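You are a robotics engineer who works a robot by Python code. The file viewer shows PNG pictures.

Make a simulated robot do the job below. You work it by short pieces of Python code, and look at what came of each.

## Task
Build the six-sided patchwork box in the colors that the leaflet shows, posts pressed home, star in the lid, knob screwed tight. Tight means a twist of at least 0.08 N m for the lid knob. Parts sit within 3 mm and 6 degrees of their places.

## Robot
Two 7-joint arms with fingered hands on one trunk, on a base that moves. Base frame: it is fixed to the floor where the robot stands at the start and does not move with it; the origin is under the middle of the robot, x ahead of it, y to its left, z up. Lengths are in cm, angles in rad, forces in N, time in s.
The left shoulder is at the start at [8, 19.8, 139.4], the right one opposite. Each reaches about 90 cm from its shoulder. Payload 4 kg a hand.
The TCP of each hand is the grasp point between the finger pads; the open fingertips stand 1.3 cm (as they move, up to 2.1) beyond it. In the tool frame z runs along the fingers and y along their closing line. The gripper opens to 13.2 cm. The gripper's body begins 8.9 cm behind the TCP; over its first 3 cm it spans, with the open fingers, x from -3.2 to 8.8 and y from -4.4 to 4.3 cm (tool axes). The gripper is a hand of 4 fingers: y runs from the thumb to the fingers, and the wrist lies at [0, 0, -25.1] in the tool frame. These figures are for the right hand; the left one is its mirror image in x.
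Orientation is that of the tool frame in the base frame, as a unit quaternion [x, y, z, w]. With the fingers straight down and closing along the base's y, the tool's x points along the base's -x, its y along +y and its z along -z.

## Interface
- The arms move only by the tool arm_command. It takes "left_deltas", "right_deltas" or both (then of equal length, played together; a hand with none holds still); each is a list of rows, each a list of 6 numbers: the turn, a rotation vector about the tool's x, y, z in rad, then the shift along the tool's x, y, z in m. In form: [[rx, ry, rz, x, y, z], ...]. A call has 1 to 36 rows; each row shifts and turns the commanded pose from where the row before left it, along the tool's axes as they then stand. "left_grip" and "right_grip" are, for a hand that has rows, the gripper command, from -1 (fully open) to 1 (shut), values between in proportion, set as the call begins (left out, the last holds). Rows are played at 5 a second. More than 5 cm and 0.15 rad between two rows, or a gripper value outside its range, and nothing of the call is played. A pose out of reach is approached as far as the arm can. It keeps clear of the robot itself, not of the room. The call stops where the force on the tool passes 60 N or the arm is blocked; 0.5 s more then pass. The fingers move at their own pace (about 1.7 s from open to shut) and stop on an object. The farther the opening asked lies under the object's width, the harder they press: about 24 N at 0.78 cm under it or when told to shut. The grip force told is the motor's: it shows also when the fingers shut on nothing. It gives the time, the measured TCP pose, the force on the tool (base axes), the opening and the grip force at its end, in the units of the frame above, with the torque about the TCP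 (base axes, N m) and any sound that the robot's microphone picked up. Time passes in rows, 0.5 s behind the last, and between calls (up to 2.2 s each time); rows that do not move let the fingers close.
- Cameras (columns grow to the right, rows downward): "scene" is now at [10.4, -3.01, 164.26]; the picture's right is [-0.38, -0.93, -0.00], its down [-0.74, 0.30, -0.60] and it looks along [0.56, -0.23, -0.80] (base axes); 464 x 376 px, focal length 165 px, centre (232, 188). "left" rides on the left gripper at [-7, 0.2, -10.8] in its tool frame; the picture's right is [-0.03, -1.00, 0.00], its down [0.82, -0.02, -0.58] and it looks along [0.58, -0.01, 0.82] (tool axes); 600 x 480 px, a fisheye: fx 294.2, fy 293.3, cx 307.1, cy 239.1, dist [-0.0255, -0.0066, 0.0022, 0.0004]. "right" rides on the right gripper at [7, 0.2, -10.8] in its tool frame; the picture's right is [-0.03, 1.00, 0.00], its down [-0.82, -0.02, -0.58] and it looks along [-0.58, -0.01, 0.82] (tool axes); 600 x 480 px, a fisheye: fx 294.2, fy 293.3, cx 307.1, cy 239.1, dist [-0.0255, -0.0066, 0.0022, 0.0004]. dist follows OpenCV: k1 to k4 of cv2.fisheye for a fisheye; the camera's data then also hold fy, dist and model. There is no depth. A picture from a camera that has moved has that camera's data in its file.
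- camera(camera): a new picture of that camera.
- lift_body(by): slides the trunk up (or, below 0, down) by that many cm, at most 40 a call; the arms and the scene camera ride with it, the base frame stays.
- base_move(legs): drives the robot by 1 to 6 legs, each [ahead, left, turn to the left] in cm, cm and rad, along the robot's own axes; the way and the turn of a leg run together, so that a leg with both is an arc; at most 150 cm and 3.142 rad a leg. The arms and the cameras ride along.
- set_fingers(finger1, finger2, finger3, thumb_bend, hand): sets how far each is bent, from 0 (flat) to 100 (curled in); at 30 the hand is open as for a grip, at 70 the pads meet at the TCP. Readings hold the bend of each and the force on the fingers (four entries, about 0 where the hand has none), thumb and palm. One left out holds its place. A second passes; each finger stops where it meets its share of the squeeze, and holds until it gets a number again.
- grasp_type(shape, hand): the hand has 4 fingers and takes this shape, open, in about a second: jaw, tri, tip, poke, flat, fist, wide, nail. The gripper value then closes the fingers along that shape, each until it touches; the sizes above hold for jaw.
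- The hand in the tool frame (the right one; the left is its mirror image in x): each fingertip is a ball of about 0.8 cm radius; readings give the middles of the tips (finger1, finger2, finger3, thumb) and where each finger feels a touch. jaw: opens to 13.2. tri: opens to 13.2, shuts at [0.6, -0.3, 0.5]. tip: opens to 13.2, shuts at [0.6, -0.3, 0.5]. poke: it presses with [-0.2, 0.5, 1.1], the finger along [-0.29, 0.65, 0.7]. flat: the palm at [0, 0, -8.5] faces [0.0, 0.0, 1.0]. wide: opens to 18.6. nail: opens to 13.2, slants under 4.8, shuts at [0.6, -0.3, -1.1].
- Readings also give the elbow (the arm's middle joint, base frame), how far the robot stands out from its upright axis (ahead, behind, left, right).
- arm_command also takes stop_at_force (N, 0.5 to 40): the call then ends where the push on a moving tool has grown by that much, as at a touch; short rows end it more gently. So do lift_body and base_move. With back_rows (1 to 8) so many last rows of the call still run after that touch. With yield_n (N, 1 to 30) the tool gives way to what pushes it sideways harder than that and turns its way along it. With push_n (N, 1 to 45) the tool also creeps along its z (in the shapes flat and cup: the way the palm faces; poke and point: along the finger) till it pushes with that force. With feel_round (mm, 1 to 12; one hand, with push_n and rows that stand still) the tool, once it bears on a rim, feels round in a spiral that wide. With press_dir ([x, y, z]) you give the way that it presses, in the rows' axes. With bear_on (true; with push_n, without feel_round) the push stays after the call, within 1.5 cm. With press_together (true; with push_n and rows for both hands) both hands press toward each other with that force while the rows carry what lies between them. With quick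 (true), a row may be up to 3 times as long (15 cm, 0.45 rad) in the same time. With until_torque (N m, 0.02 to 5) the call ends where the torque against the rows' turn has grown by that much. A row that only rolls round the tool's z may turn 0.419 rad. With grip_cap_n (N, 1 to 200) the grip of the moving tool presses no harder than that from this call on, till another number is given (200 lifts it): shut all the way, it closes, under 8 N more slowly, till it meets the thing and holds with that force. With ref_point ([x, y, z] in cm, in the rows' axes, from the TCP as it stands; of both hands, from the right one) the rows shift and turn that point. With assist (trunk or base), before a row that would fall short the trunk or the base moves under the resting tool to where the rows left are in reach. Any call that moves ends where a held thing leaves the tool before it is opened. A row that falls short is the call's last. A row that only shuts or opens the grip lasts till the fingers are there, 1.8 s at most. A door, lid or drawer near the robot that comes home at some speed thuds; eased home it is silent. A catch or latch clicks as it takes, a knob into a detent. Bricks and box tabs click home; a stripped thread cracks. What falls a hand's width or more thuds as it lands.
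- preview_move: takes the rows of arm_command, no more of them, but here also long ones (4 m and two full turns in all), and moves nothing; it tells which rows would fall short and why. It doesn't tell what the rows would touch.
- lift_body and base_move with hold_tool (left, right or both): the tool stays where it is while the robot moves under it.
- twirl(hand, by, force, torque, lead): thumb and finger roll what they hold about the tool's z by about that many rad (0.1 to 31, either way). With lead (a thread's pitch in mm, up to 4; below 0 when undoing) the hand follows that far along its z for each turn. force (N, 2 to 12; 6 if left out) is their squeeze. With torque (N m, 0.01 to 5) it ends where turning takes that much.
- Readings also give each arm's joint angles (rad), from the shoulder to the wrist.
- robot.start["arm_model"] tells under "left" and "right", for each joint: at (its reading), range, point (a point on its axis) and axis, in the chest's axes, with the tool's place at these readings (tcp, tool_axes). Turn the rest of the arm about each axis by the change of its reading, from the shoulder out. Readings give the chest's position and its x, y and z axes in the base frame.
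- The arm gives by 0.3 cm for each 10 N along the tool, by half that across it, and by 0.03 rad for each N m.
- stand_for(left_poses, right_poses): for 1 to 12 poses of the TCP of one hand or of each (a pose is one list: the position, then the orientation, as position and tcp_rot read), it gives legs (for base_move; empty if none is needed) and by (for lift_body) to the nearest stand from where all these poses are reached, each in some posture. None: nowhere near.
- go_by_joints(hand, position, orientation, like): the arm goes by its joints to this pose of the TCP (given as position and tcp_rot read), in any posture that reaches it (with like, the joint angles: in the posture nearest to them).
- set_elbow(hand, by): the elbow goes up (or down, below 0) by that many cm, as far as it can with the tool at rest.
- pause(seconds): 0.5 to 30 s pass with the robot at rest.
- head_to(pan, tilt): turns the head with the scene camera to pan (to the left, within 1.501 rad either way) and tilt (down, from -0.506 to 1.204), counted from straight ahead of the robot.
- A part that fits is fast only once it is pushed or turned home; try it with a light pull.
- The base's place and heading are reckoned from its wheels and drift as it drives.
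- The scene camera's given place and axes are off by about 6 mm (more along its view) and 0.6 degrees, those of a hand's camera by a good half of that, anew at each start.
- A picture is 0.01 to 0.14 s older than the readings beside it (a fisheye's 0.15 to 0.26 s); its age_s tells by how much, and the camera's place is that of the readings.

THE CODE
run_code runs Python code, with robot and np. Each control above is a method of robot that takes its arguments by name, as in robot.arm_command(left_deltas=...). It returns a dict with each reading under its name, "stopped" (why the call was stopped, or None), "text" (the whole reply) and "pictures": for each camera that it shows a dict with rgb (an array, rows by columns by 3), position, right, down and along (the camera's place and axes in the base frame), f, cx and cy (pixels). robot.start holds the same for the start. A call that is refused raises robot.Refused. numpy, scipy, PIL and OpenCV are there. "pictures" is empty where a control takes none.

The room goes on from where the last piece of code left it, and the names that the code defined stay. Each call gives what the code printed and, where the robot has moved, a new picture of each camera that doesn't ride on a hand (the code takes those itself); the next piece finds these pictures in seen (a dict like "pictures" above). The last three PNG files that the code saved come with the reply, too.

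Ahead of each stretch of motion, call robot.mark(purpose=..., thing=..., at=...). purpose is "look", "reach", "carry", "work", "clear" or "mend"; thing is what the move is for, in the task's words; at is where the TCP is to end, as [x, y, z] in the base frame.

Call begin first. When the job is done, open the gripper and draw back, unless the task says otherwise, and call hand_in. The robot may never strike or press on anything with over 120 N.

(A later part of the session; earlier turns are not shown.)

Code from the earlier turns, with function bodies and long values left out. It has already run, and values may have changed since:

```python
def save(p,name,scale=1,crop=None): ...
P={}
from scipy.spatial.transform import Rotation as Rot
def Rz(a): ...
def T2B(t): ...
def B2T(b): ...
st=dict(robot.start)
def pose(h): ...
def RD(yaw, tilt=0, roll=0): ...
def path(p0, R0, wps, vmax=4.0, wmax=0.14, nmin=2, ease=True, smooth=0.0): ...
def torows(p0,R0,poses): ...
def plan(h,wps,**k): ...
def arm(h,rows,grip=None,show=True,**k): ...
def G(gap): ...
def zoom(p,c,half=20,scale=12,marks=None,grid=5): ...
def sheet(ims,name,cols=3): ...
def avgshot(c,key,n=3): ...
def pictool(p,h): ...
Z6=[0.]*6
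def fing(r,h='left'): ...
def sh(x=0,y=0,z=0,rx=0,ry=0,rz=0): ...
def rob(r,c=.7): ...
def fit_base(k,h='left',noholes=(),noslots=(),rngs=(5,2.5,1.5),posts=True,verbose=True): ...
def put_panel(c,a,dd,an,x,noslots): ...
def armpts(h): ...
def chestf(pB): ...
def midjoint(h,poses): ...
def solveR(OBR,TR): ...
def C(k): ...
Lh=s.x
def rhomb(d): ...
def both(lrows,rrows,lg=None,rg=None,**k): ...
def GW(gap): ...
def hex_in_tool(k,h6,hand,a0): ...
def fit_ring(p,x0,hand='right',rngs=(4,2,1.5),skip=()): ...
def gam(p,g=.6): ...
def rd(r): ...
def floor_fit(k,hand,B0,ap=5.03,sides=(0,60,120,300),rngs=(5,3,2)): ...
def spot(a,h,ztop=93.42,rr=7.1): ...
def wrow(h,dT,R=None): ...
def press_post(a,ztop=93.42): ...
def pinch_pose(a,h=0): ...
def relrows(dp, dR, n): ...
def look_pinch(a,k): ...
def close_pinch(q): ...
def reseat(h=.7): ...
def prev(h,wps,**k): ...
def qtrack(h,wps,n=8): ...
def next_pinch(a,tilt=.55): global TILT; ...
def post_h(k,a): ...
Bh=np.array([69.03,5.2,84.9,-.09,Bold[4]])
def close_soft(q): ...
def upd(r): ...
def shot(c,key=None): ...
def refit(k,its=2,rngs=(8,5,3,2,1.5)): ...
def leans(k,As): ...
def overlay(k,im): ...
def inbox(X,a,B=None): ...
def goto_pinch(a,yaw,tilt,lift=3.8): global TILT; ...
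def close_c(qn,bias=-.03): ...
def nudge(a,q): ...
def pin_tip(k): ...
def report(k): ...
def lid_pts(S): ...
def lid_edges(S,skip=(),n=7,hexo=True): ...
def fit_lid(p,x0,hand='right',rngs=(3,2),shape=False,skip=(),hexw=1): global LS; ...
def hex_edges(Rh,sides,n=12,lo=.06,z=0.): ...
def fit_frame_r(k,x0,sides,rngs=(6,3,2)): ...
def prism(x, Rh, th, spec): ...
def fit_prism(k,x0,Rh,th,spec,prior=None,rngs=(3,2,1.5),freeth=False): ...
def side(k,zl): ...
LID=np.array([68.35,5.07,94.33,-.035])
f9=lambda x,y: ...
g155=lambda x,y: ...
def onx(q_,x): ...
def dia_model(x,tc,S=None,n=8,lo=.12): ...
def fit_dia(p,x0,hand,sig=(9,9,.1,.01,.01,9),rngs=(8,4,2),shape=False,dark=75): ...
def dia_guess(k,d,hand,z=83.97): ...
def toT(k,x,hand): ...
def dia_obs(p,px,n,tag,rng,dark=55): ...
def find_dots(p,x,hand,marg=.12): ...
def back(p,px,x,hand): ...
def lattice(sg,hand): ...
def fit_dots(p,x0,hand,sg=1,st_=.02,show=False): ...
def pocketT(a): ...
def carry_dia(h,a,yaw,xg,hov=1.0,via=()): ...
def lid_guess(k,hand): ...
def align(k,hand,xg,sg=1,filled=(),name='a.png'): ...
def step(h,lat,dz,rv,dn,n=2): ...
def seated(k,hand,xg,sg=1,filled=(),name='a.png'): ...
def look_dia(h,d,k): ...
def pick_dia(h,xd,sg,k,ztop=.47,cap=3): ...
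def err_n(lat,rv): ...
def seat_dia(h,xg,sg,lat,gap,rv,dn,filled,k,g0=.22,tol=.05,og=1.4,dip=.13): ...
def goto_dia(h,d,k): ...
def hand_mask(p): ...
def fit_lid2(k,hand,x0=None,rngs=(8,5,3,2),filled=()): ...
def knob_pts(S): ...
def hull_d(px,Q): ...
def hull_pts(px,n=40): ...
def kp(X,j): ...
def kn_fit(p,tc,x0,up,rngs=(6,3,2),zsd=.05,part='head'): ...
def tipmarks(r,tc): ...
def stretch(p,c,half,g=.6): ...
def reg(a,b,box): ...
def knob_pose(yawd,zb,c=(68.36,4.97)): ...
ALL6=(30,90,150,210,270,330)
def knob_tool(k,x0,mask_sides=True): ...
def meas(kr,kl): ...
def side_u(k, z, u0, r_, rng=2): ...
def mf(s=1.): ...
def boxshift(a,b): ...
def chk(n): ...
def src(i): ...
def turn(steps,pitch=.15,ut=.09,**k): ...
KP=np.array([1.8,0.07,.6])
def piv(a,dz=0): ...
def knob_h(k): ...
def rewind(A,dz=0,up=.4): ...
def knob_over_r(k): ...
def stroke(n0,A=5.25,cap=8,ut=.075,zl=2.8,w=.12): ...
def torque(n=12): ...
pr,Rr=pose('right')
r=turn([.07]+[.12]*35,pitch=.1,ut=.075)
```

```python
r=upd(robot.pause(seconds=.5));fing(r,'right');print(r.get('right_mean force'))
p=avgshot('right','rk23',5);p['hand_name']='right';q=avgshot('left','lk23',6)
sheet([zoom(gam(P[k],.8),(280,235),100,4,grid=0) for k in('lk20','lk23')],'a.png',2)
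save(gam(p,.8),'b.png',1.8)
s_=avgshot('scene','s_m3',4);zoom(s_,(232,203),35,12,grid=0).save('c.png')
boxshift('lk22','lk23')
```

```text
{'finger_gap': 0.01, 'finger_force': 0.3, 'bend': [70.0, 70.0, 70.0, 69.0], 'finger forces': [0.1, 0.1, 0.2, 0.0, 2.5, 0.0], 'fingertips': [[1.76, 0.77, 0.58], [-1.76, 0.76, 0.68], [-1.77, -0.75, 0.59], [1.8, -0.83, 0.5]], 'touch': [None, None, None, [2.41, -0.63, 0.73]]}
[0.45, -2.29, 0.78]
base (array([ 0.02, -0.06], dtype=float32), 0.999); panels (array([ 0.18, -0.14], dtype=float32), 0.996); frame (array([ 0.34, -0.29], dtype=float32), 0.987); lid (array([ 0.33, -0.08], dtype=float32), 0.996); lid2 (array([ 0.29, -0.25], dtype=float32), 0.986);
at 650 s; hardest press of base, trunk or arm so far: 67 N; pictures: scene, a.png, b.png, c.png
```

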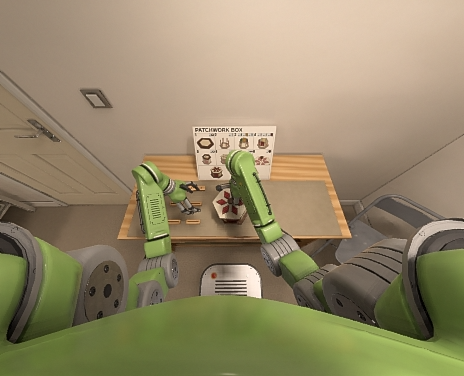

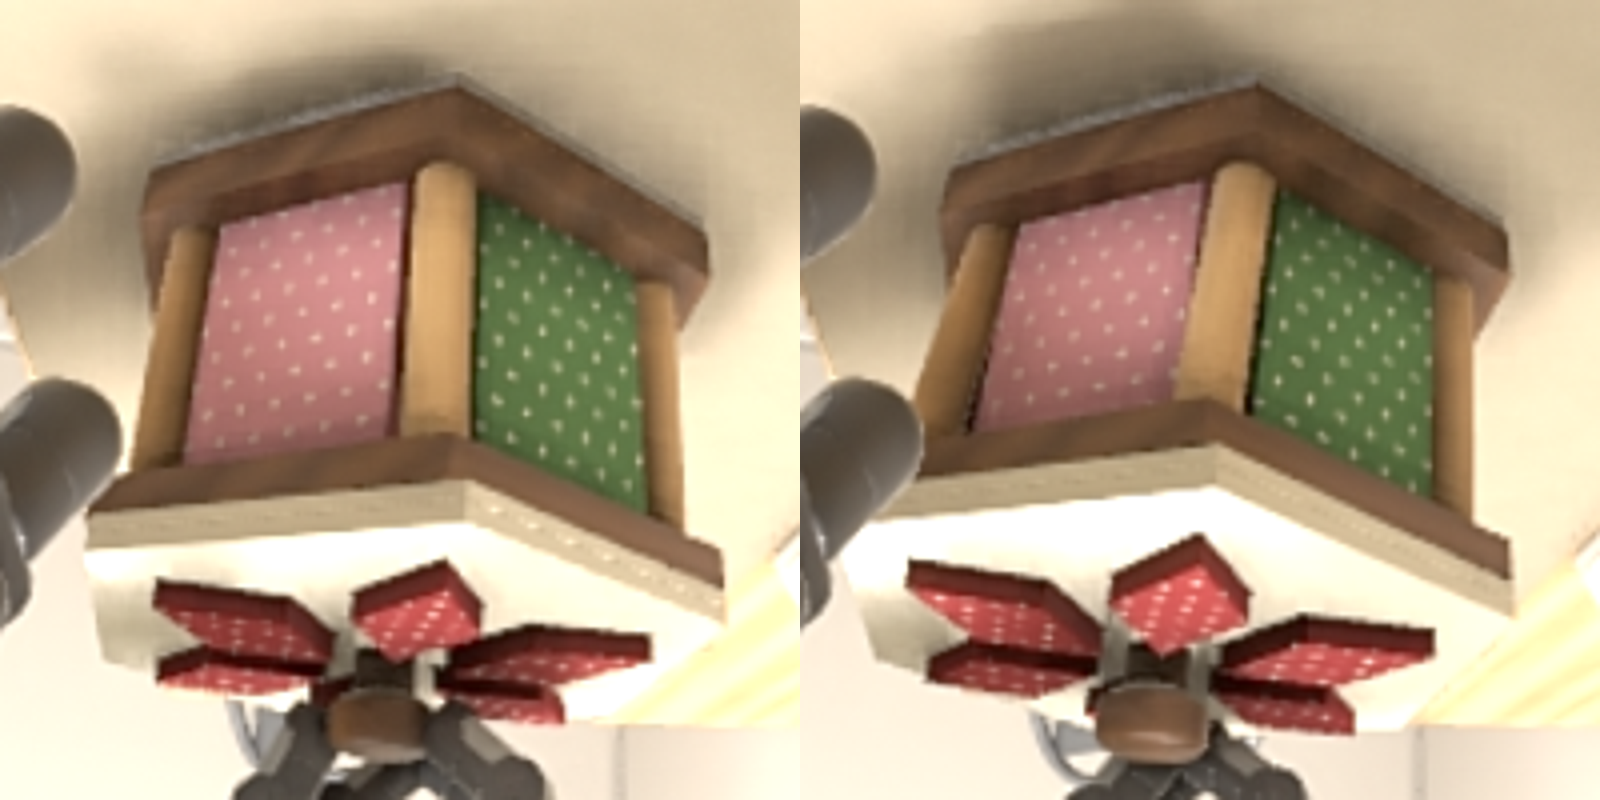

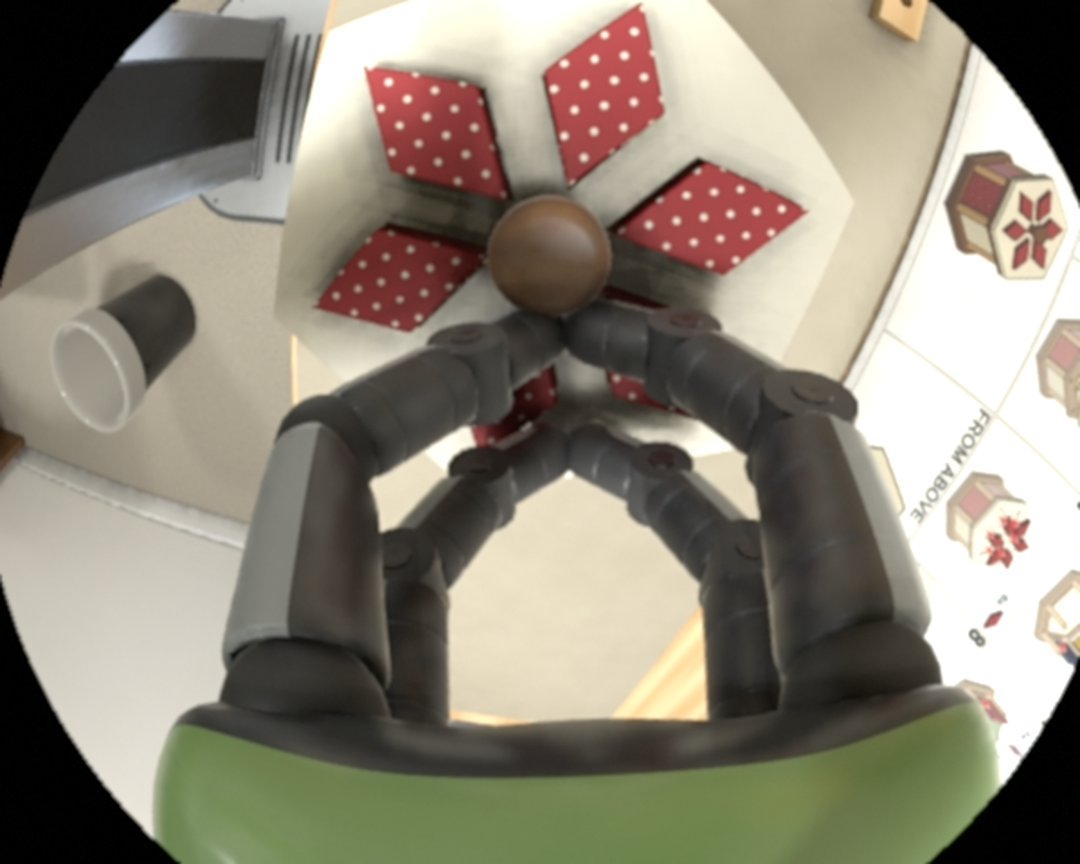

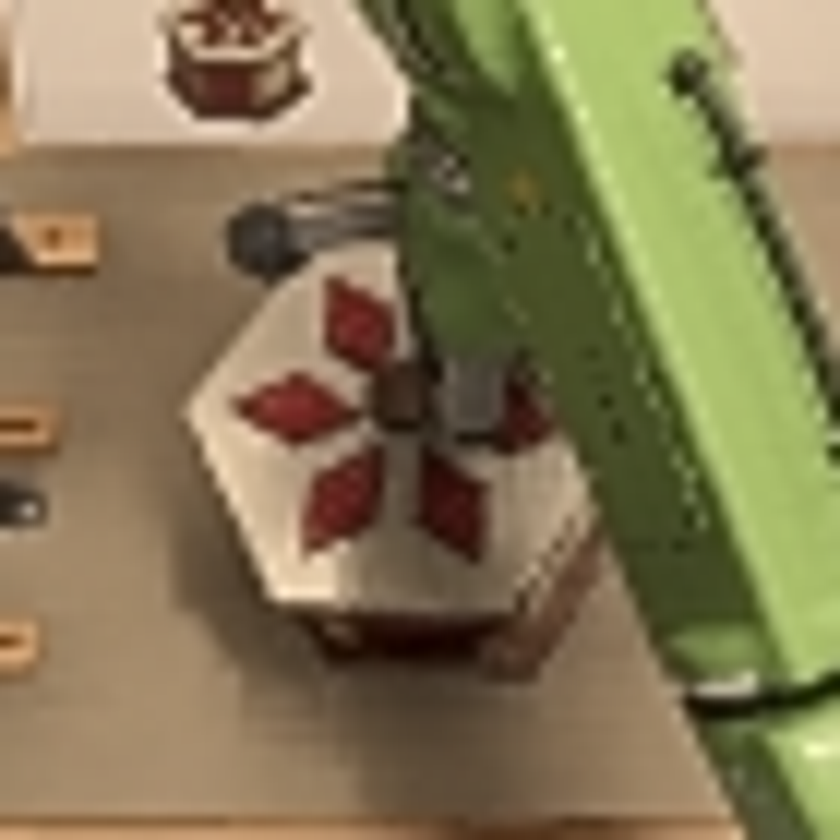

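```python
pr,Rr=pose('right');f=Rr.T@np.array(r['right_mean force']);print(f.round(2))
d=np.array([-1.75,.35,-.1]);robot.mark(purpose='mend',thing='box',at=list((pr+Rr@d).round(2)))
r=arm('right',[sh(*(d/10))]*10+[Z6]*3,show=False);fing(r,'right');print(r.get('right_mean force'),r['stopped'])
p=avgshot('right','rk24',5);p['hand_name']='right';q=avgshot('left','lk24',6)
sheet([zoom(gam(P[k],.8),(280,235),100,4,grid=0) for k in('lk20','lk24')],'a.png',2)
save(gam(p,.8),'b.png',1.8)
boxshift('lk20','lk24')
```

```text
[-2.21  0.75 -0.78]
{'finger_gap': 0.01, 'finger_force': 8.6, 'bend': [71.0, 71.0, 71.0, 71.0], 'finger forces': [0.0, 0.1, 0.0, 0.0, 0.0, 0.0], 'fingertips': [[1.72, 0.53, 0.51], [-1.76, 0.55, 0.59], [-1.82, -0.51, 0.57], [1.87, -0.61, 0.56]]}
[0.23, 0.29, 0.07] None
base (array([0.3 , 0.01], dtype=float32), 0.989); panels (array([-0.68, -0.08], dtype=float32), 0.966); frame (array([-0.13,  0.7 ], dtype=float32), 0.928); lid (array([0.98, 1.45], dtype=float32), 0.955); lid2 (array([ 0.27, -0.9 ], dtype=float32), 0.969);
at 653 s; hardest press of base, trunk or arm so far: 67 N; pictures: scene, a.png, b.png
```

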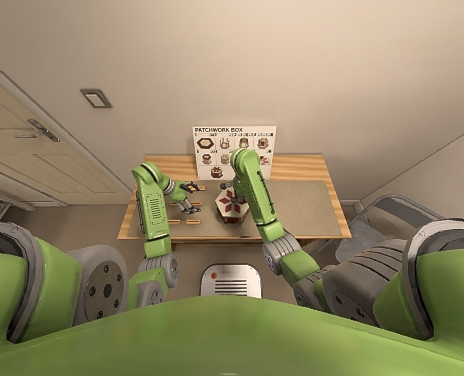

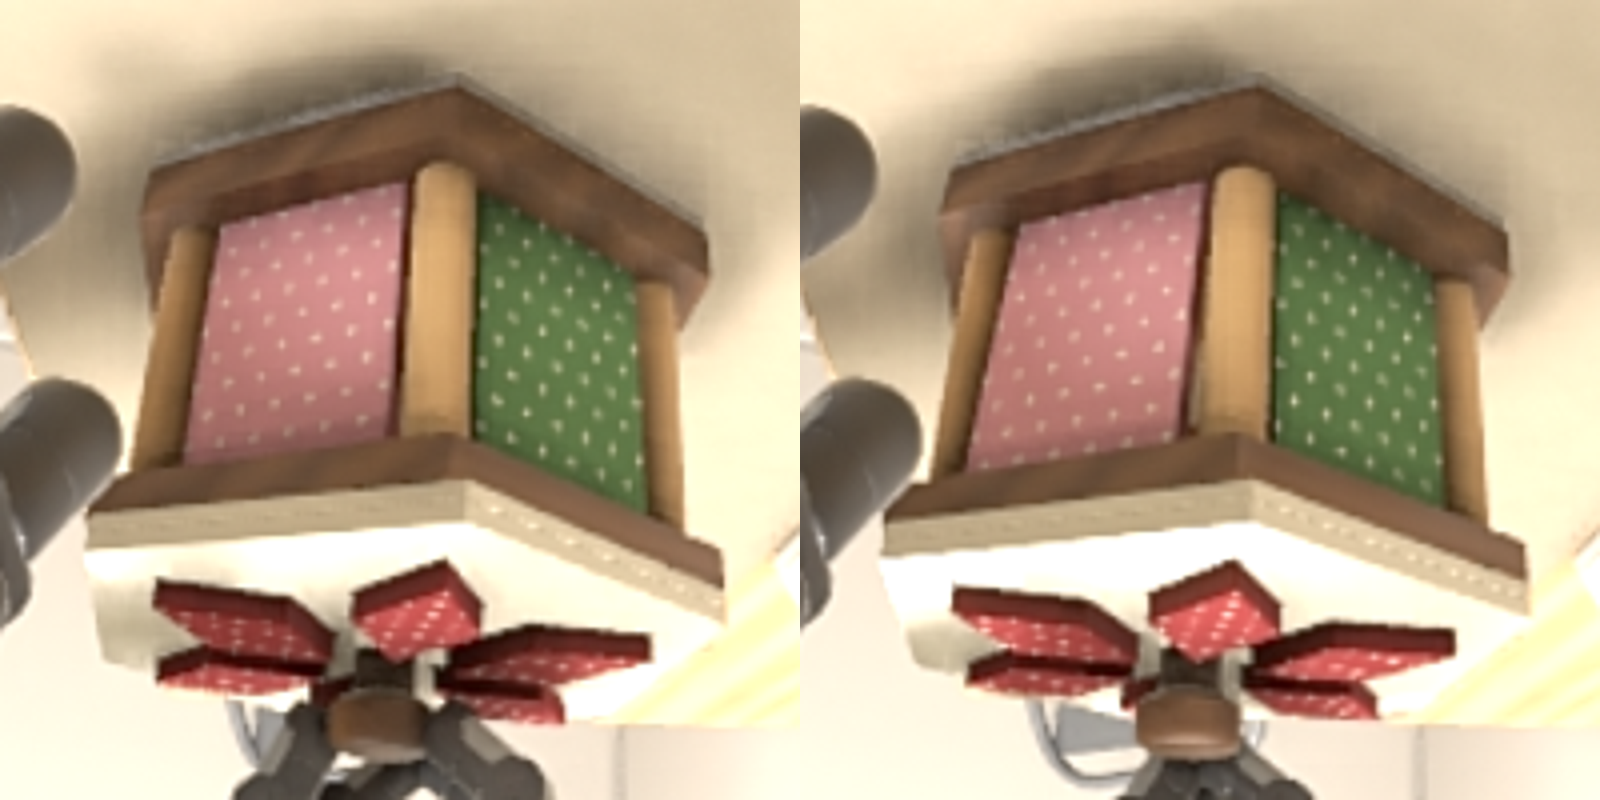

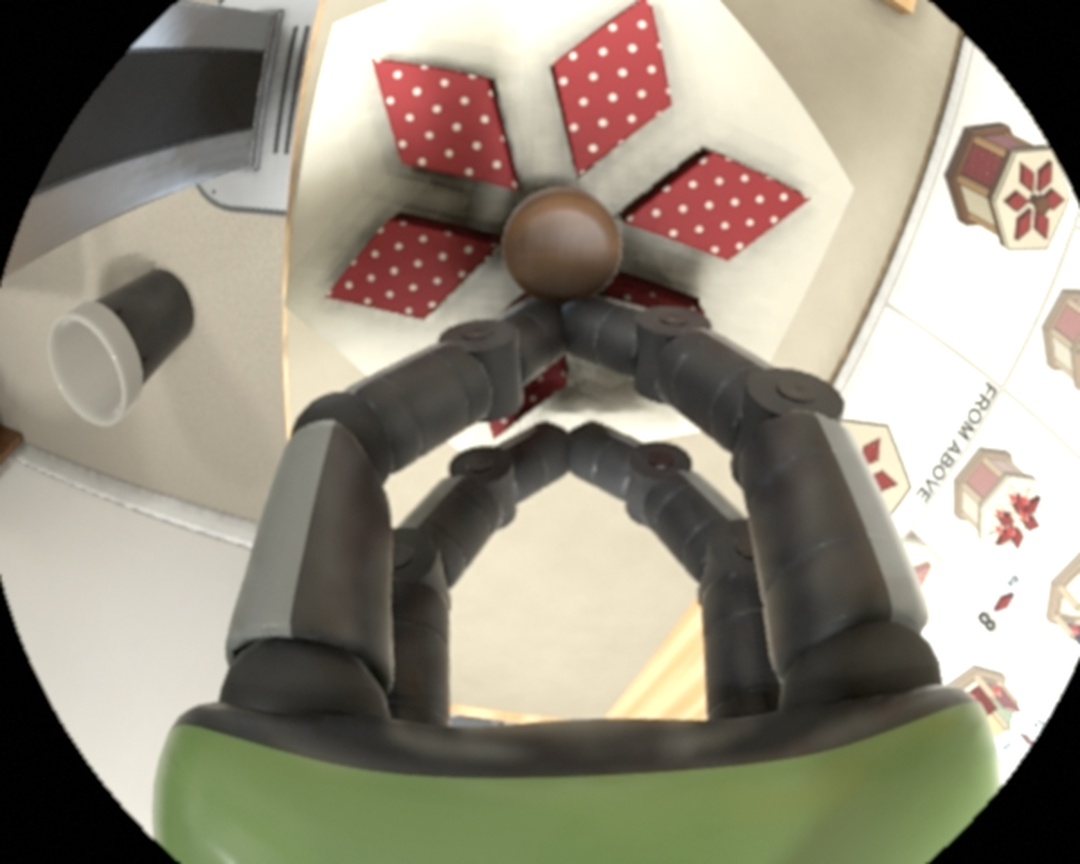

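```python
xl,sd,ml,px,bad=fit_lid2('rk24','right',filled=ALL6);print(xl.round(3),ml,len(px),knob_over_r('rk24'),Lh)
pr,Rr=pose('right');kn=pr+Rr@np.r_[xl[:2],.6];print(B2T(kn))
e=B2T(Rr[:,0]);yaw0=np.degrees(np.arctan2(-e[1],-e[0]));print(yaw0)
# slide the open pinch back over the knob, then swing round it to yaw 55
d=np.r_[xl[:2]-KP[:2],0];A=np.radians(55-yaw0);n=int(np.ceil(A/.27))+1;w=np.r_[.5,np.ones(n-2),.5];w*=A/w.sum()
z=np.zeros(n);z[-3:]=(.3+xl[2]-2.8)/3
rows=[sh(z=-.15),sh(z=-.15),Z6]+[sh(*(d*f)) for f in(.2,.3,.3,.2)]+[piv(-a,z_) for a,z_ in zip(w,z)]+[Z6]*3
print(len(rows),robot.preview_move(right_deltas=rows)['text'][:30])
assert len(px)>35 and abs(xl[2]-2.85)<.3
robot.mark(purpose='reach',thing='knob',at=list((kn-RD(np.radians(55))@KP).round(2)))
r=arm('right',rows,G(4.4),show=False,quick=True);print(r['stopped'],r['right_finger forces'],B2T(pose('right')[0]+pose('right')[1]@KP).round(2))
xl=chk(25)
```

```text
[ 3.7   -0.046  3.037 -0.005  0.002  0.327] 0.0627903634252239 33 (np.float64(0.049), np.float64(0.46), 37, [3.7, -0.05, 3.04]) [ 76.505 -37.475  84.583  -0.018   8.613]
[68.275  5.046 96.843]
-75.35774472983762
20 every row is in reach
right fi
Traceback (most recent call last):
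  File "code244", line 9, in <module>
    assert len(px)>35 and abs(xl[2]-2.85)<.3
           ^^^^^^^^^^^^^^^^^^^^^^^^^^^^^^^^^
AssertionError
at 653 s; hardest press of base, trunk or arm so far: 67 N; pictures: scene
```

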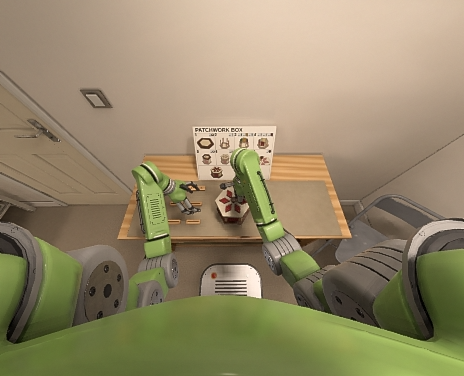

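```python
rows=rows[:2]+[Z6]+rows[2:]
robot.mark(purpose='reach',thing='knob',at=list((kn-RD(np.radians(55))@KP).round(2)))
r=arm('right',rows,G(4.4),show=False,quick=True);print(r['stopped'],r['right_finger forces'],B2T(pose('right')[0]+pose('right')[1]@KP).round(2))
xl=chk(25);print(knob_over_r('rk25'))
```

```text
None [0.0, 0.1, 0.1, 0.0, 0.0, 0.1] [68.46  5.26 96.7 ]
lid [ 1.796  0.18   2.825 -0.002 -0.007  0.505] 0.1 52
(np.float64(-0.007), np.float64(0.36), 46, [1.8, 0.18, 2.83])
at 658 s; hardest press of base, trunk or arm so far: 67 N; pictures: scene, a.png
```

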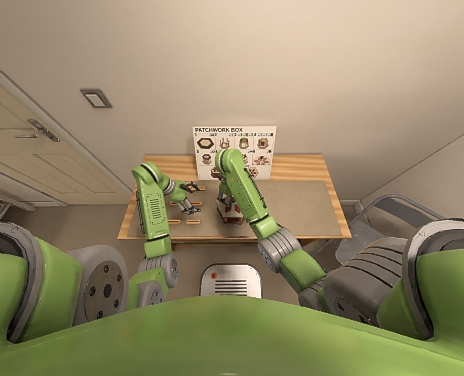

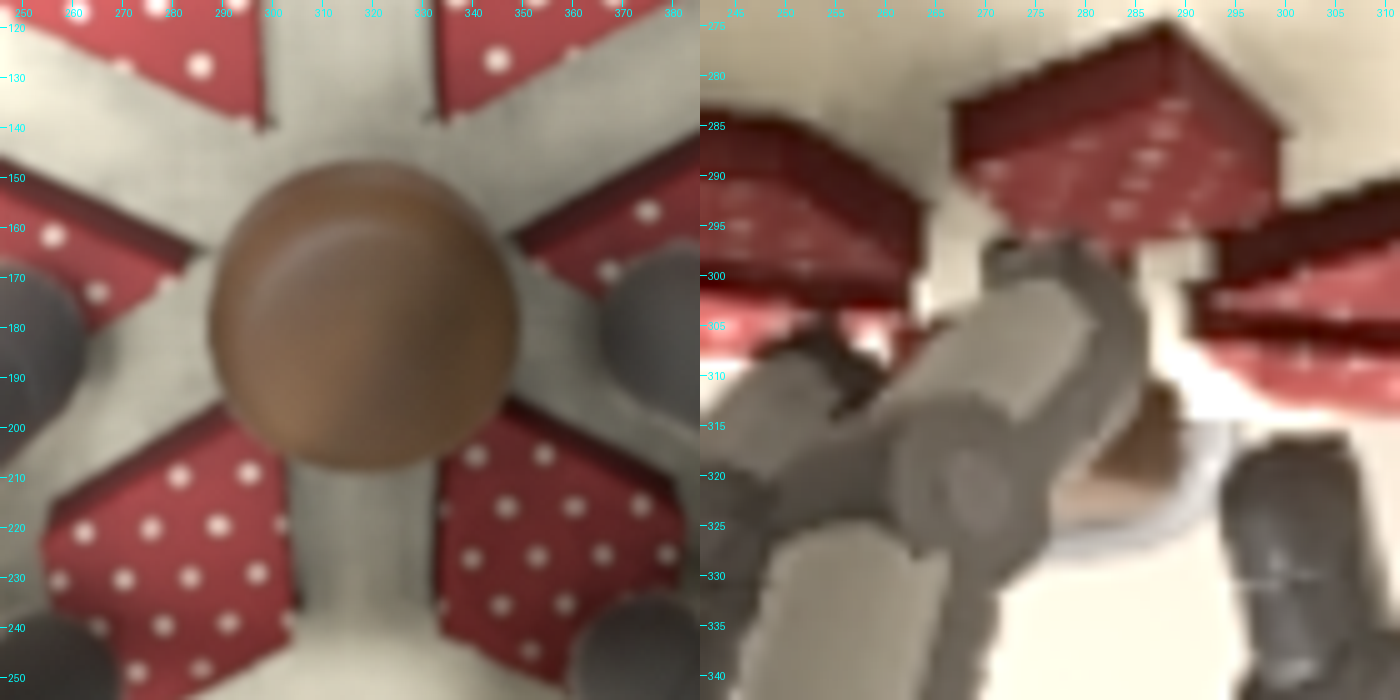

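```python
d=np.r_[xl[:2]-KP[:2],xl[2]-2.63];print(d.round(2))
r=arm('right',[sh(*(d*.6),ry=xl[4]*.4),sh(*(d*.4),ry=xl[4]*.4)]+[Z6]*6,1,show=False,grip_cap_n=14)
if r['right_finger forces'][0]<9: r=upd(robot.pause(seconds=.6))
fing(r,'right');print(r.get('right_mean force'));assert r['right_finger forces'][0]>9
LT=np.array([70,-18.5]);pr,Rr=pose('right')
robot.mark(purpose='mend',thing='lid',at=T2B(np.r_[LT,Lh[2]+2.63]-B2T(Rr@np.r_[KP[:2],0])).round(2).tolist())
r=arm('right',[wrow('right',[0,0,z_]) for z_ in(.15,.25,.35,.45,.45,.35)]+[Z6]*4,stop_at_force=4,show=False);print(r['stopped'],r.get('right_mean force'),B2T(r['right_position']));fing(r,'right')
p=avgshot('right','rk26',4);p['hand_name']='right';q=avgshot('left','lk26',4)
xl,sd,ml,px,bad=fit_lid2('rk26','right',x0=[1.8,.07,2.63,0,0,xl[5]],filled=ALL6);print(xl.round(3),ml,len(px))
sheet([zoom(gam(q,.8),(280,245),100,4,grid=0),zoom(gam(p,.8),(312,200),200,2,px,grid=0)],'a.png',2)
```

```text
[-0.    0.11  0.2 ]
{'finger_gap': 1.39, 'finger_force': 13.5, 'bend': [64.0, 71.0, 71.0, 64.0], 'finger forces': [11.8, 0.0, 0.0, 0.0, 12.2, 0.0], 'fingertips': [[1.79, 1.87, 0.5], [-1.84, 0.49, 0.43], [-1.88, -0.49, 0.38], [1.82, -1.65, 0.51]], 'touch': [[1.89, 1.45, 0.58], None, None, [1.9, -1.18, 0.46]]}
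[-0.01, -0.2, 0.32]
None [0.21, 0.15, -1.39] [69.416  6.618 99.08 ]
{'finger_gap': 1.39, 'finger_force': 13.7, 'bend': [64.0, 71.0, 71.0, 64.0], 'finger forces': [11.9, 0.0, 0.1, 0.0, 11.9, 0.1], 'fingertips': [[1.79, 1.87, 0.5], [-1.84, 0.49, 0.43], [-1.88, -0.49, 0.38], [1.82, -1.65, 0.51]], 'touch': [[1.87, 1.39, 0.57], None, None, [1.89, -1.19, 0.52]]}
[ 1.895  0.136  2.542 -0.001  0.001  0.497] 0.08386058964614963 44
at 663 s; hardest press of base, trunk or arm so far: 67 N; pictures: scene, a.png
```

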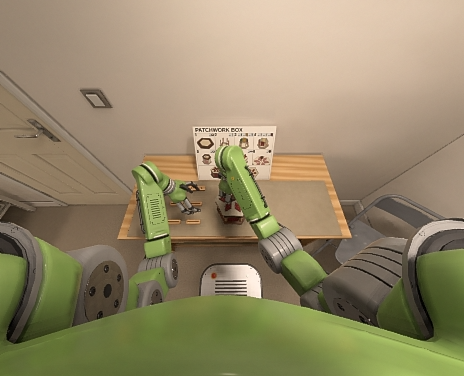

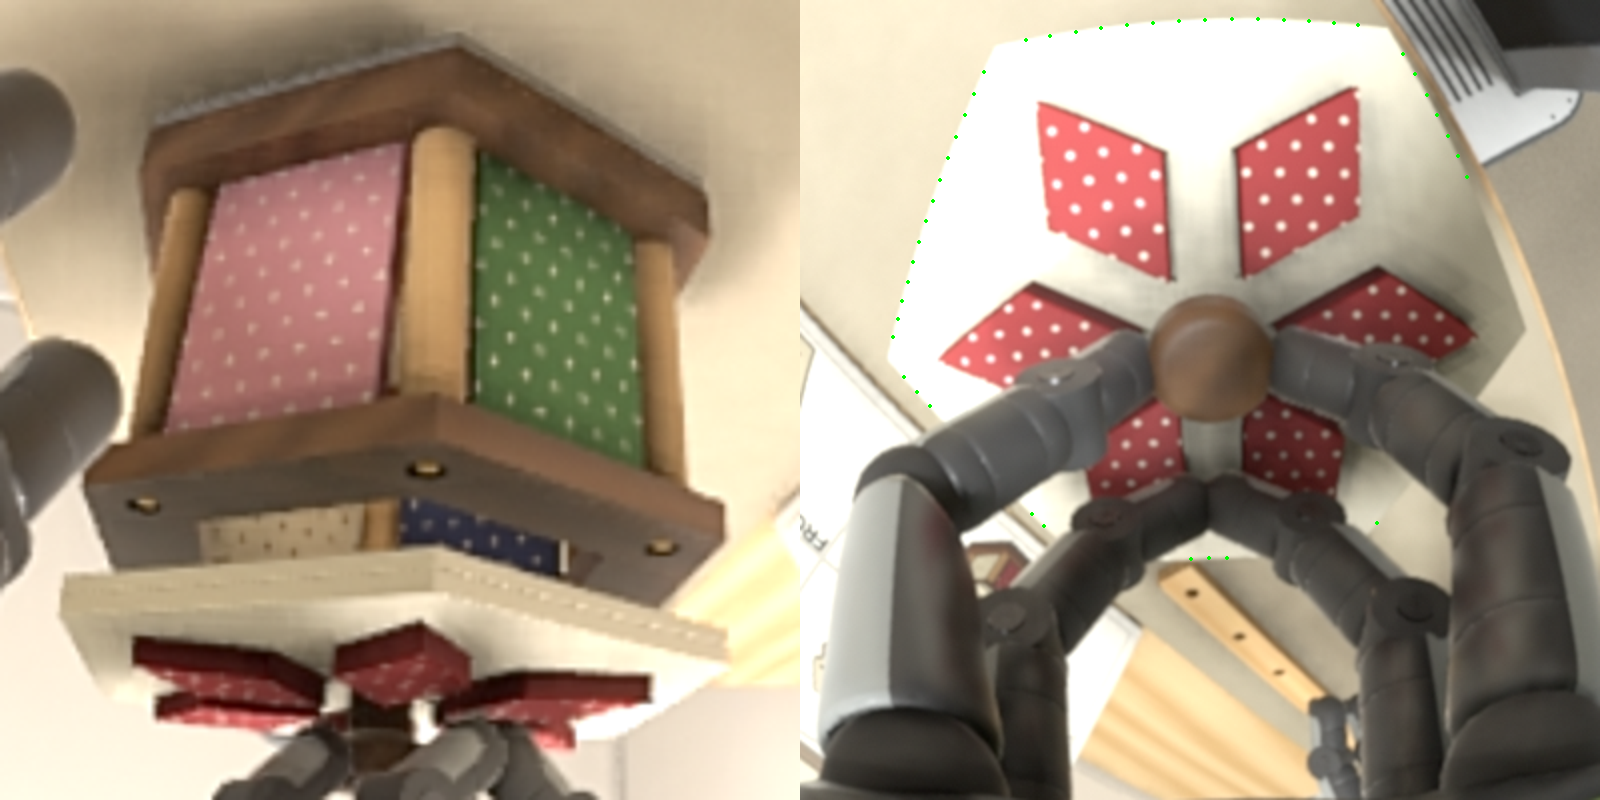

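```python
KP=np.array([1.88,.13,.55]);pr,Rr=pose('right');p0=B2T(pr);offk=B2T(Rr@np.r_[KP[:2],0])
zt=Lh[2]+2.54;g=np.r_[LT,zt]-offk
wps=[(p0+[0,-1,.8],Rr),(np.r_[g[0]-.2,g[1]+1.5,p0[2]+.6],Rr),(g+[0,0,4],Rr),(g+[0,0,1.2],Rr),(g+[0,0,.5],Rr)]
ps=path(pr,Rr,[(T2B(w[0]),w[1]) for w in wps],smooth=.45,vmax=2.6)
print([(round(np.linalg.norm((B2T(q_[0])+offk)[:2]-[68.4,4.95])-17.5,1),round(B2T(q_[0])[2]-2.54-1.75-93.45,1)) for q_ in ps])
print(midjoint('right',ps[::3])[:,2:4].round(2).T)
rows=torows(pr,Rr,ps);print(len(rows),robot.preview_move(right_deltas=rows)['text'][:30])
```

```text
[(np.float64(-16.8), np.float64(1.8)), (np.float64(-15.0), np.float64(2.1)), (np.float64(-12.6), np.float64(2.1)), (np.float64(-10.1), np.float64(2.1)), (np.float64(-7.7), np.float64(2.1)), (np.float64(-5.3), np.float64(2.0)), (np.float64(-2.9), np.float64(2.0)), (np.float64(-0.5), np.float64(2.0)), (np.float64(2.0), np.float64(2.0)), (np.float64(4.1), np.float64(1.5)), (np.float64(4.9), np.float64(-0.4)), (np.float64(5.3), np.float64(-2.8)), (np.float64(5.7), np.float64(-5.2)), (np.float64(6.0), np.float64(-7.7)), (np.float64(6.0), np.float64(-9.4)), (np.float64(6.0), np.float64(-10.1))]
[[-0.48 -0.31 -0.12  0.06  0.1   0.11]
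 [-0.2  -0.31 -0.38 -0.37 -0.3  -0.25]]
16 every row is in reach
right fi
at 663 s; hardest press of base, trunk or arm so far: 67 N; pictures: scene
```

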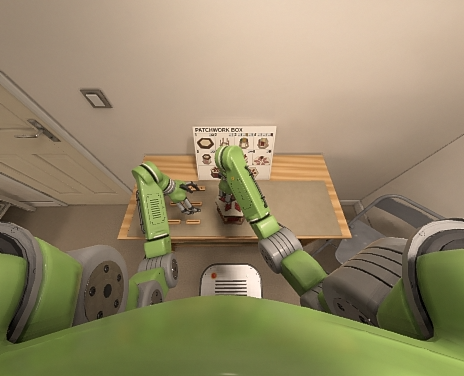

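```python
r=arm('right',rows,show=False);print(r['stopped'],B2T(r['right_position']),r['right_finger forces'])
assert not r['stopped']
r=arm('right',[wrow('right',[0,0,-.13])]*9,1,grip_cap_n=24,stop_at_force=5,show=False);print(r['stopped'],B2T(r['right_position']),r['right_contact_force'])
f=mf(.6);fing(st,'right')
p=avgshot('right','rk27',4);p['hand_name']='right'
xl,sd,ml,px,bad=fit_lid2('rk27','right',x0=xl,filled=ALL6);print(xl.round(3),ml,len(px))
zoom(gam(p,.8),(312,200),200,3,px,grid=0).save('a.png')
```

```text
None [ 71.107 -17.089  87.45 ] [11.5, 0.1, 0.1, 0.0, 11.6, 0.0]
stopped in row 8 (right hand): the force on the tool changed by as much as was asked; the commanded pose now lies on the row's line, as far along as the tool got [ 71.301 -17.063  87.02 ] [0.4, 0.4, -0.1]
meanF T [0.11 0.22 0.22] tool [-0.24  0.04 -0.22] M tool [-0.06 -0.03  0.01] [22.2, 0.1, 0.1, 0.0, 22.0, 0.0] [ 71.3  -17.06  87.03]
{'finger_gap': 1.39, 'finger_force': 24.0, 'bend': [64.0, 72.0, 72.0, 64.0], 'finger forces': [22.2, 0.1, 0.1, 0.0, 22.0, 0.0], 'fingertips': [[1.79, 1.87, 0.5], [-1.75, 0.46, 0.47], [-1.88, -0.49, 0.38], [2.03, -1.48, 0.38]], 'touch': [[1.92, 1.36, 0.49], None, None, [2.04, -1.09, 0.56]]}
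[-17.356  14.573  -7.279   0.001  -0.      0.465] 0.02263799612521348 6
at 669 s; hardest press of base, trunk or arm so far: 67 N; pictures: scene, a.png
```

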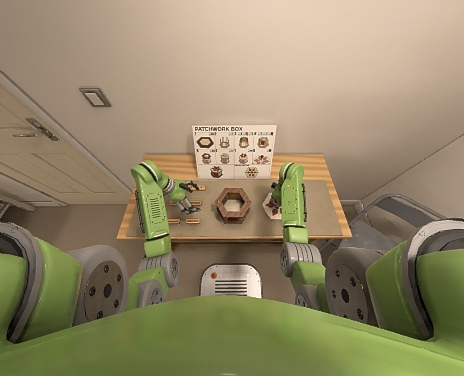

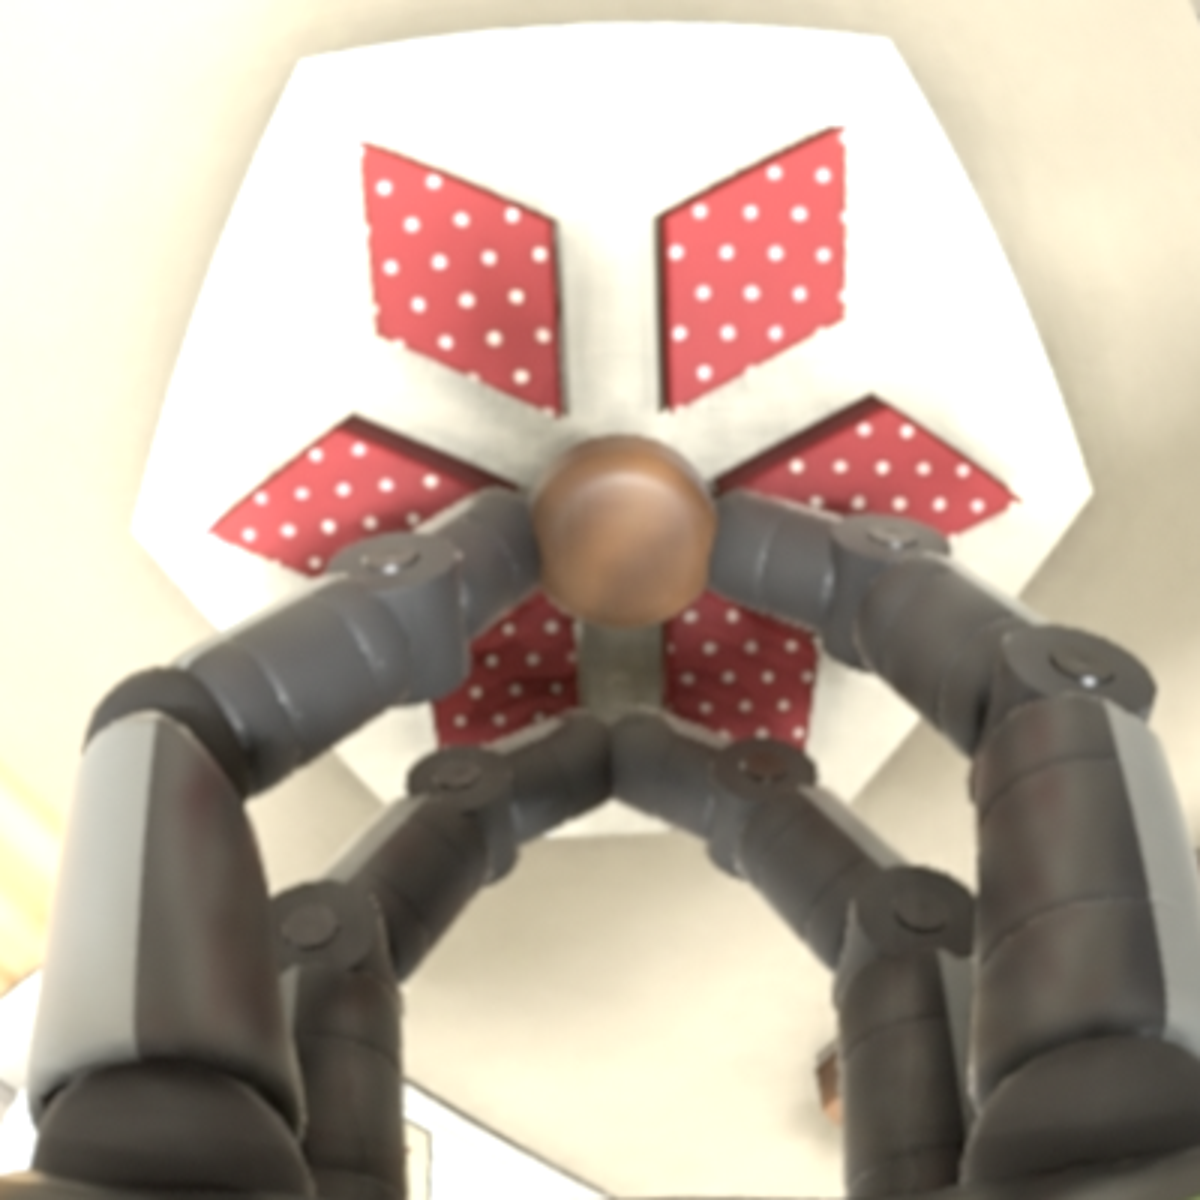

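```python
LIDBOX=LID.copy();pr,Rr=pose('right');c_=B2T(pr+Rr@np.array([1.95,.15,2.54]));LID[:3]=c_;LID[3]=-.06
xl,sd,ml,px,bad=fit_lid2('rk27','right',filled=ALL6);print(xl.round(3),ml,len(px));assert len(px)>30
KP=np.array([xl[0],xl[1],.55]);a0=xl[5];Rstart=Rr.copy()
def tq(n=4):
    Ms=[];Fs=[]
    for i in range(n):
        r=upd(robot.pause(seconds=.5));Ms.append(r['right_torque']);Fs.append(r['right_mean force'])
    R=pose('right')[1];M=np.array(Ms)@R;F=np.array(Fs)@R;Mk=M-np.cross(np.r_[KP[:2],0]/100,F)
    print('F tool',F.mean(0).round(2),'Mz about knob',Mk[:,2].round(3),'mean',Mk[:,2].mean().round(3),r['right_finger forces'],r['right_touch'],r['right_fingertips']);return Mk[:,2].mean()
robot.mark(purpose='work',thing='knob',at=list((pr+Rr@(KP-Rz(.4)@KP)).round(2)))
r=arm('right',[Z6]*4+[sh(rz=.035)]*18,push_n=7,until_torque=.1,ref_point=KP.tolist(),bear_on=True,show=False)
R1=pose('right')[1];print(r['stopped'],'turned',Rot.from_matrix(Rstart.T@R1).as_rotvec().round(3),(R1.T@r['right_contact_force']).round(1),(R1.T@r['right_torque']).round(3))
m_=tq(3)
p=avgshot('right','rk28',4);p['hand_name']='right'
xl,sd,ml,px,bad=fit_lid2('rk28','right',filled=ALL6);print(xl.round(3),ml,len(px))
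sheet([zoom(gam(P[k],.9),(312,185),70,5,grid=10) for k in('rk27','rk28')],'a.png',2)
```

```text
[2.003 0.2   2.516 0.    0.001 0.502] 0.06885668511925125 60
stopped in row 13 (right hand): the torque grew by the amount asked; the commanded pose is now the measured one turned [0.    0.    0.258] [-0.4 -0.   0.9] [-0.054  0.004 -0.04 ]
F tool [ 0.14  0.15 -0.03] Mz about knob [-0.033  0.006 -0.001] mean -0.009 [21.6, 0.0, 0.0, 0.0, 21.5, 0.0] [[1.91, 1.39, 0.56], None, None, [1.93, -1.14, 0.49]] [[1.79, 1.87, 0.5], [-1.75, 0.46, 0.47], [-1.88, -0.49, 0.38], [1.93, -1.48, 0.47]]
[ 2.009  0.194  2.524 -0.    -0.001  0.282] 0.06280851991077831 55
at 674 s; hardest press of base, trunk or arm so far: 67 N; pictures: scene, a.png
```

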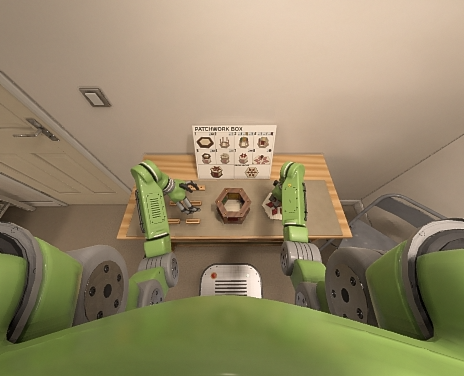

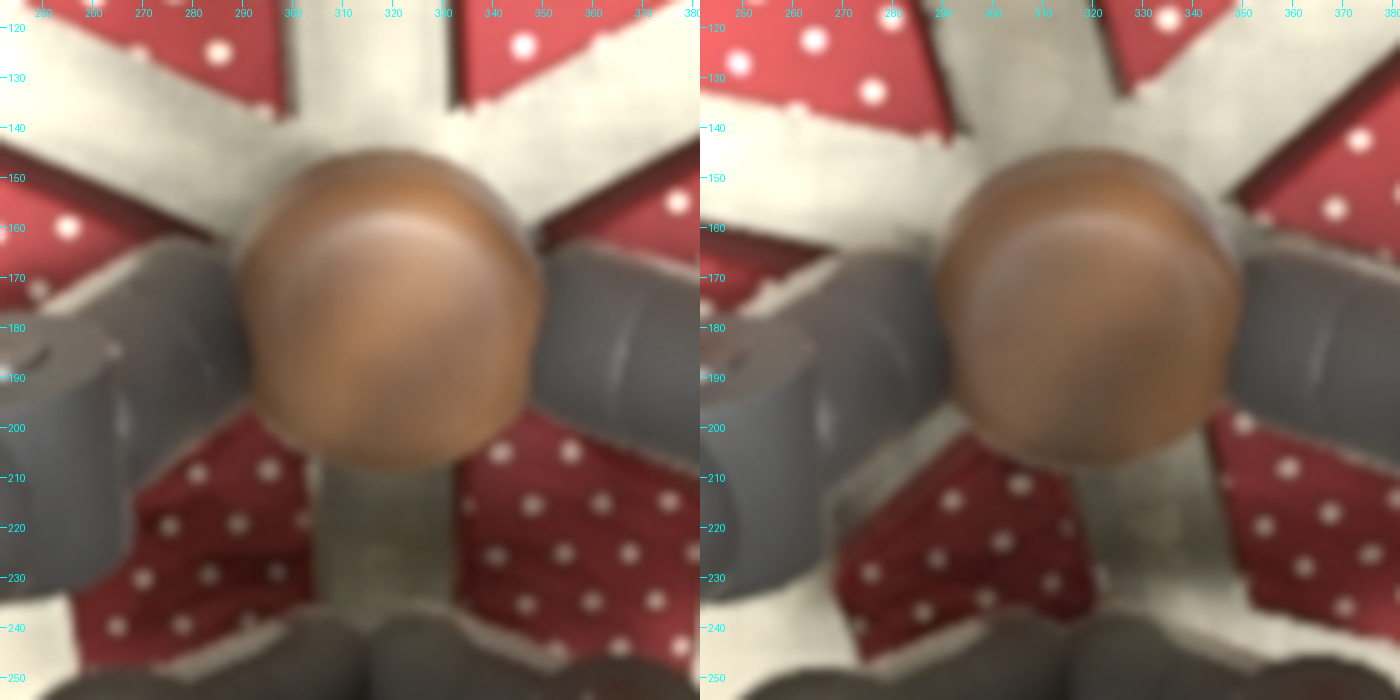

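```python
Rstart=pose('right')[1].copy()
r=arm('right',[Z6]*4+[sh(rz=.028)]*6+[Z6]*2,push_n=7,until_torque=.2,ref_point=KP.tolist(),bear_on=True,show=False)
R1=pose('right')[1];F_=R1.T@r['right_contact_force'];M_=R1.T@r['right_torque'];print(r['stopped'],'turned',Rot.from_matrix(Rstart.T@R1).as_rotvec().round(3),F_.round(1),M_.round(3),(M_-np.cross(np.r_[KP[:2],0]/100,F_)).round(3))
m_=tq(4)
p=avgshot('right','rk29',4);p['hand_name']='right'
xl,sd,ml,px,bad=fit_lid2('rk29','right',filled=ALL6);print(xl.round(3),ml,len(px))
sheet([zoom(gam(P[k],.9),(312,185),70,5,grid=10) for k in('rk28','rk29')],'a.png',2)
```

```text
None turned [0.006 0.001 0.167] [ 0.7  1.1 -5.6] [-0.087  0.118 -0.111] [-0.076  0.006 -0.131]
F tool [ 1.04  1.2  -5.29] Mz about knob [-0.104 -0.168 -0.143 -0.116] mean -0.133 [22.7, 0.0, 0.0, 0.1, 22.5, 0.1] [[1.93, 1.42, 0.58], None, None, [1.86, -1.08, 0.54]] [[1.79, 1.87, 0.5], [-1.75, 0.46, 0.47], [-1.88, -0.49, 0.38], [1.93, -1.48, 0.47]]
[ 1.999  0.21   2.477 -0.008  0.     0.129] 0.052990087591510665 56
at 680 s; hardest press of base, trunk or arm so far: 67 N; pictures: scene, a.png
```

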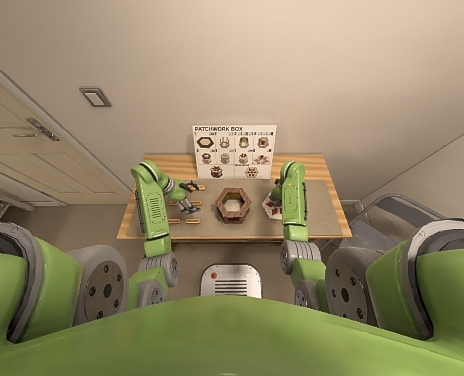

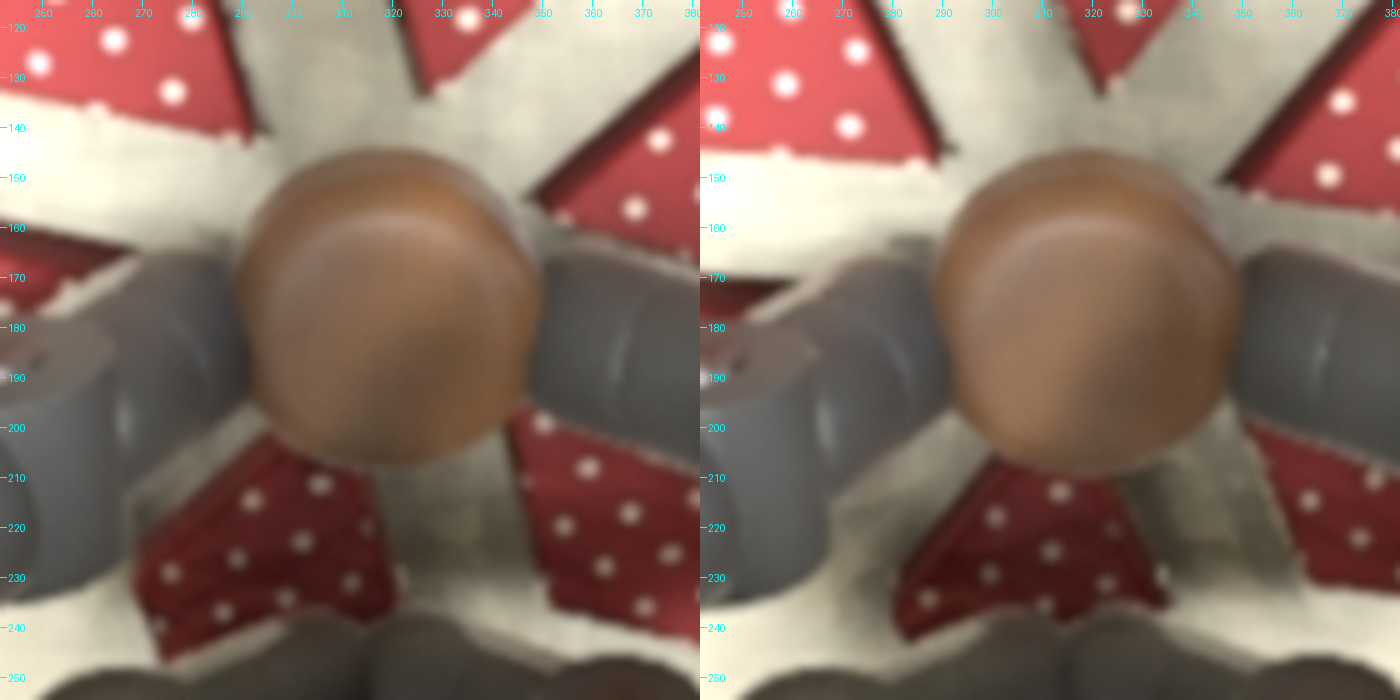

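```python
pr,Rr=pose('right');LID[:3]=B2T(pr+Rr@xl[:3]);e=B2T(Rr@Rot.from_rotvec(xl[3:]).as_matrix()[:,0]);LID[3]=(np.arctan2(e[1],e[0])-np.pi/6+np.pi/6)%(np.pi/3)-np.pi/6;print(LID,LIDBOX)
LIDT=LID.copy();p0=B2T(pr)
robot.mark(purpose='clear',thing='knob',at=list((pr+[0,0,6]).round(2)))
r=arm('right',[sh(z=-.1),sh(z=-.1)],show=False);print(r['right_contact_force'],r['right_torque'])
Ry=RD(np.radians(30)-.04);g=np.array([68.35,5.0,98.3])
p1,R1=pose('right');p1=B2T(p1)
rows=[Z6]*2+plan('right',[(p1+[0,0,3.5],R1),(p1+[-.5,3,10.8],R1),(g+[.3,-5,.7],Ry),(g,Ry)],smooth=.5,vmax=3.4)
print(len(rows),robot.preview_move(right_deltas=rows)['text'][:30])
robot.mark(purpose='mend',thing='top frame',at=T2B([68.35,5.0,93.35]).round(2).tolist())
r=arm('right',rows,G(6),show=False);print(r['stopped'],B2T(r['right_position']))
r=upd(robot.grasp_type(shape='wide',hand='right'))
r=arm('right',[sh(z=.4),sh(z=.4),sh(z=.3)]+[Z6]*3,GW(16.3),show=False);fing(r,'right')
p=avgshot('right','rm0',4);x,m,px=fit_ring(p,[0,0,3.8,0,0,0],rngs=(8,5,3,2,1.5));print(x.round(3),m)
xb,m,pf=floor_fit('rm0','right',Bh);t,R=pictool(p,'right');fc=B2T(t+R@x[:3]);print('frame',fc.round(2),'base',xb.round(3),round(m,2),'frame-base',(fc[:2]-xb[:2]).round(2),Bh)
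zoom(gam(p,.8),(312,200),200,3,np.vstack([px,pf]),grid=0).save('a.png')
```

```text
[ 70.053 -18.519  84.562  -0.124] [68.37   5.    94.33  -0.035]
[-0.5, -0.2, 3.0] [0.03, 0.08, 0.04]
14 every row is in reach
right fi
None [68.159  4.89  98.29 ]
{'finger_gap': 16.26, 'finger_force': 0.1, 'bend': [15.0, 15.0, 15.0, 8.0], 'finger forces': [0.0, 0.0, 0.0, 0.0, 0.0, 0.0], 'fingertips': [[1.77, 9.03, -0.45], [-1.78, 8.96, -0.57], [-1.77, -9.03, -0.54], [1.83, -8.91, -0.51]]}
[-0.357  0.196  3.59   0.005  0.002  0.004] 0.19638781946970285
frame [68.36  4.9  93.59] base [68.478  4.872 -0.04   5.032] 0.1 frame-base [-0.12  0.03] [68.527  4.883 84.9   -0.04   6.974]
at 688 s; hardest press of base, trunk or arm so far: 67 N; pictures: scene, a.png
```

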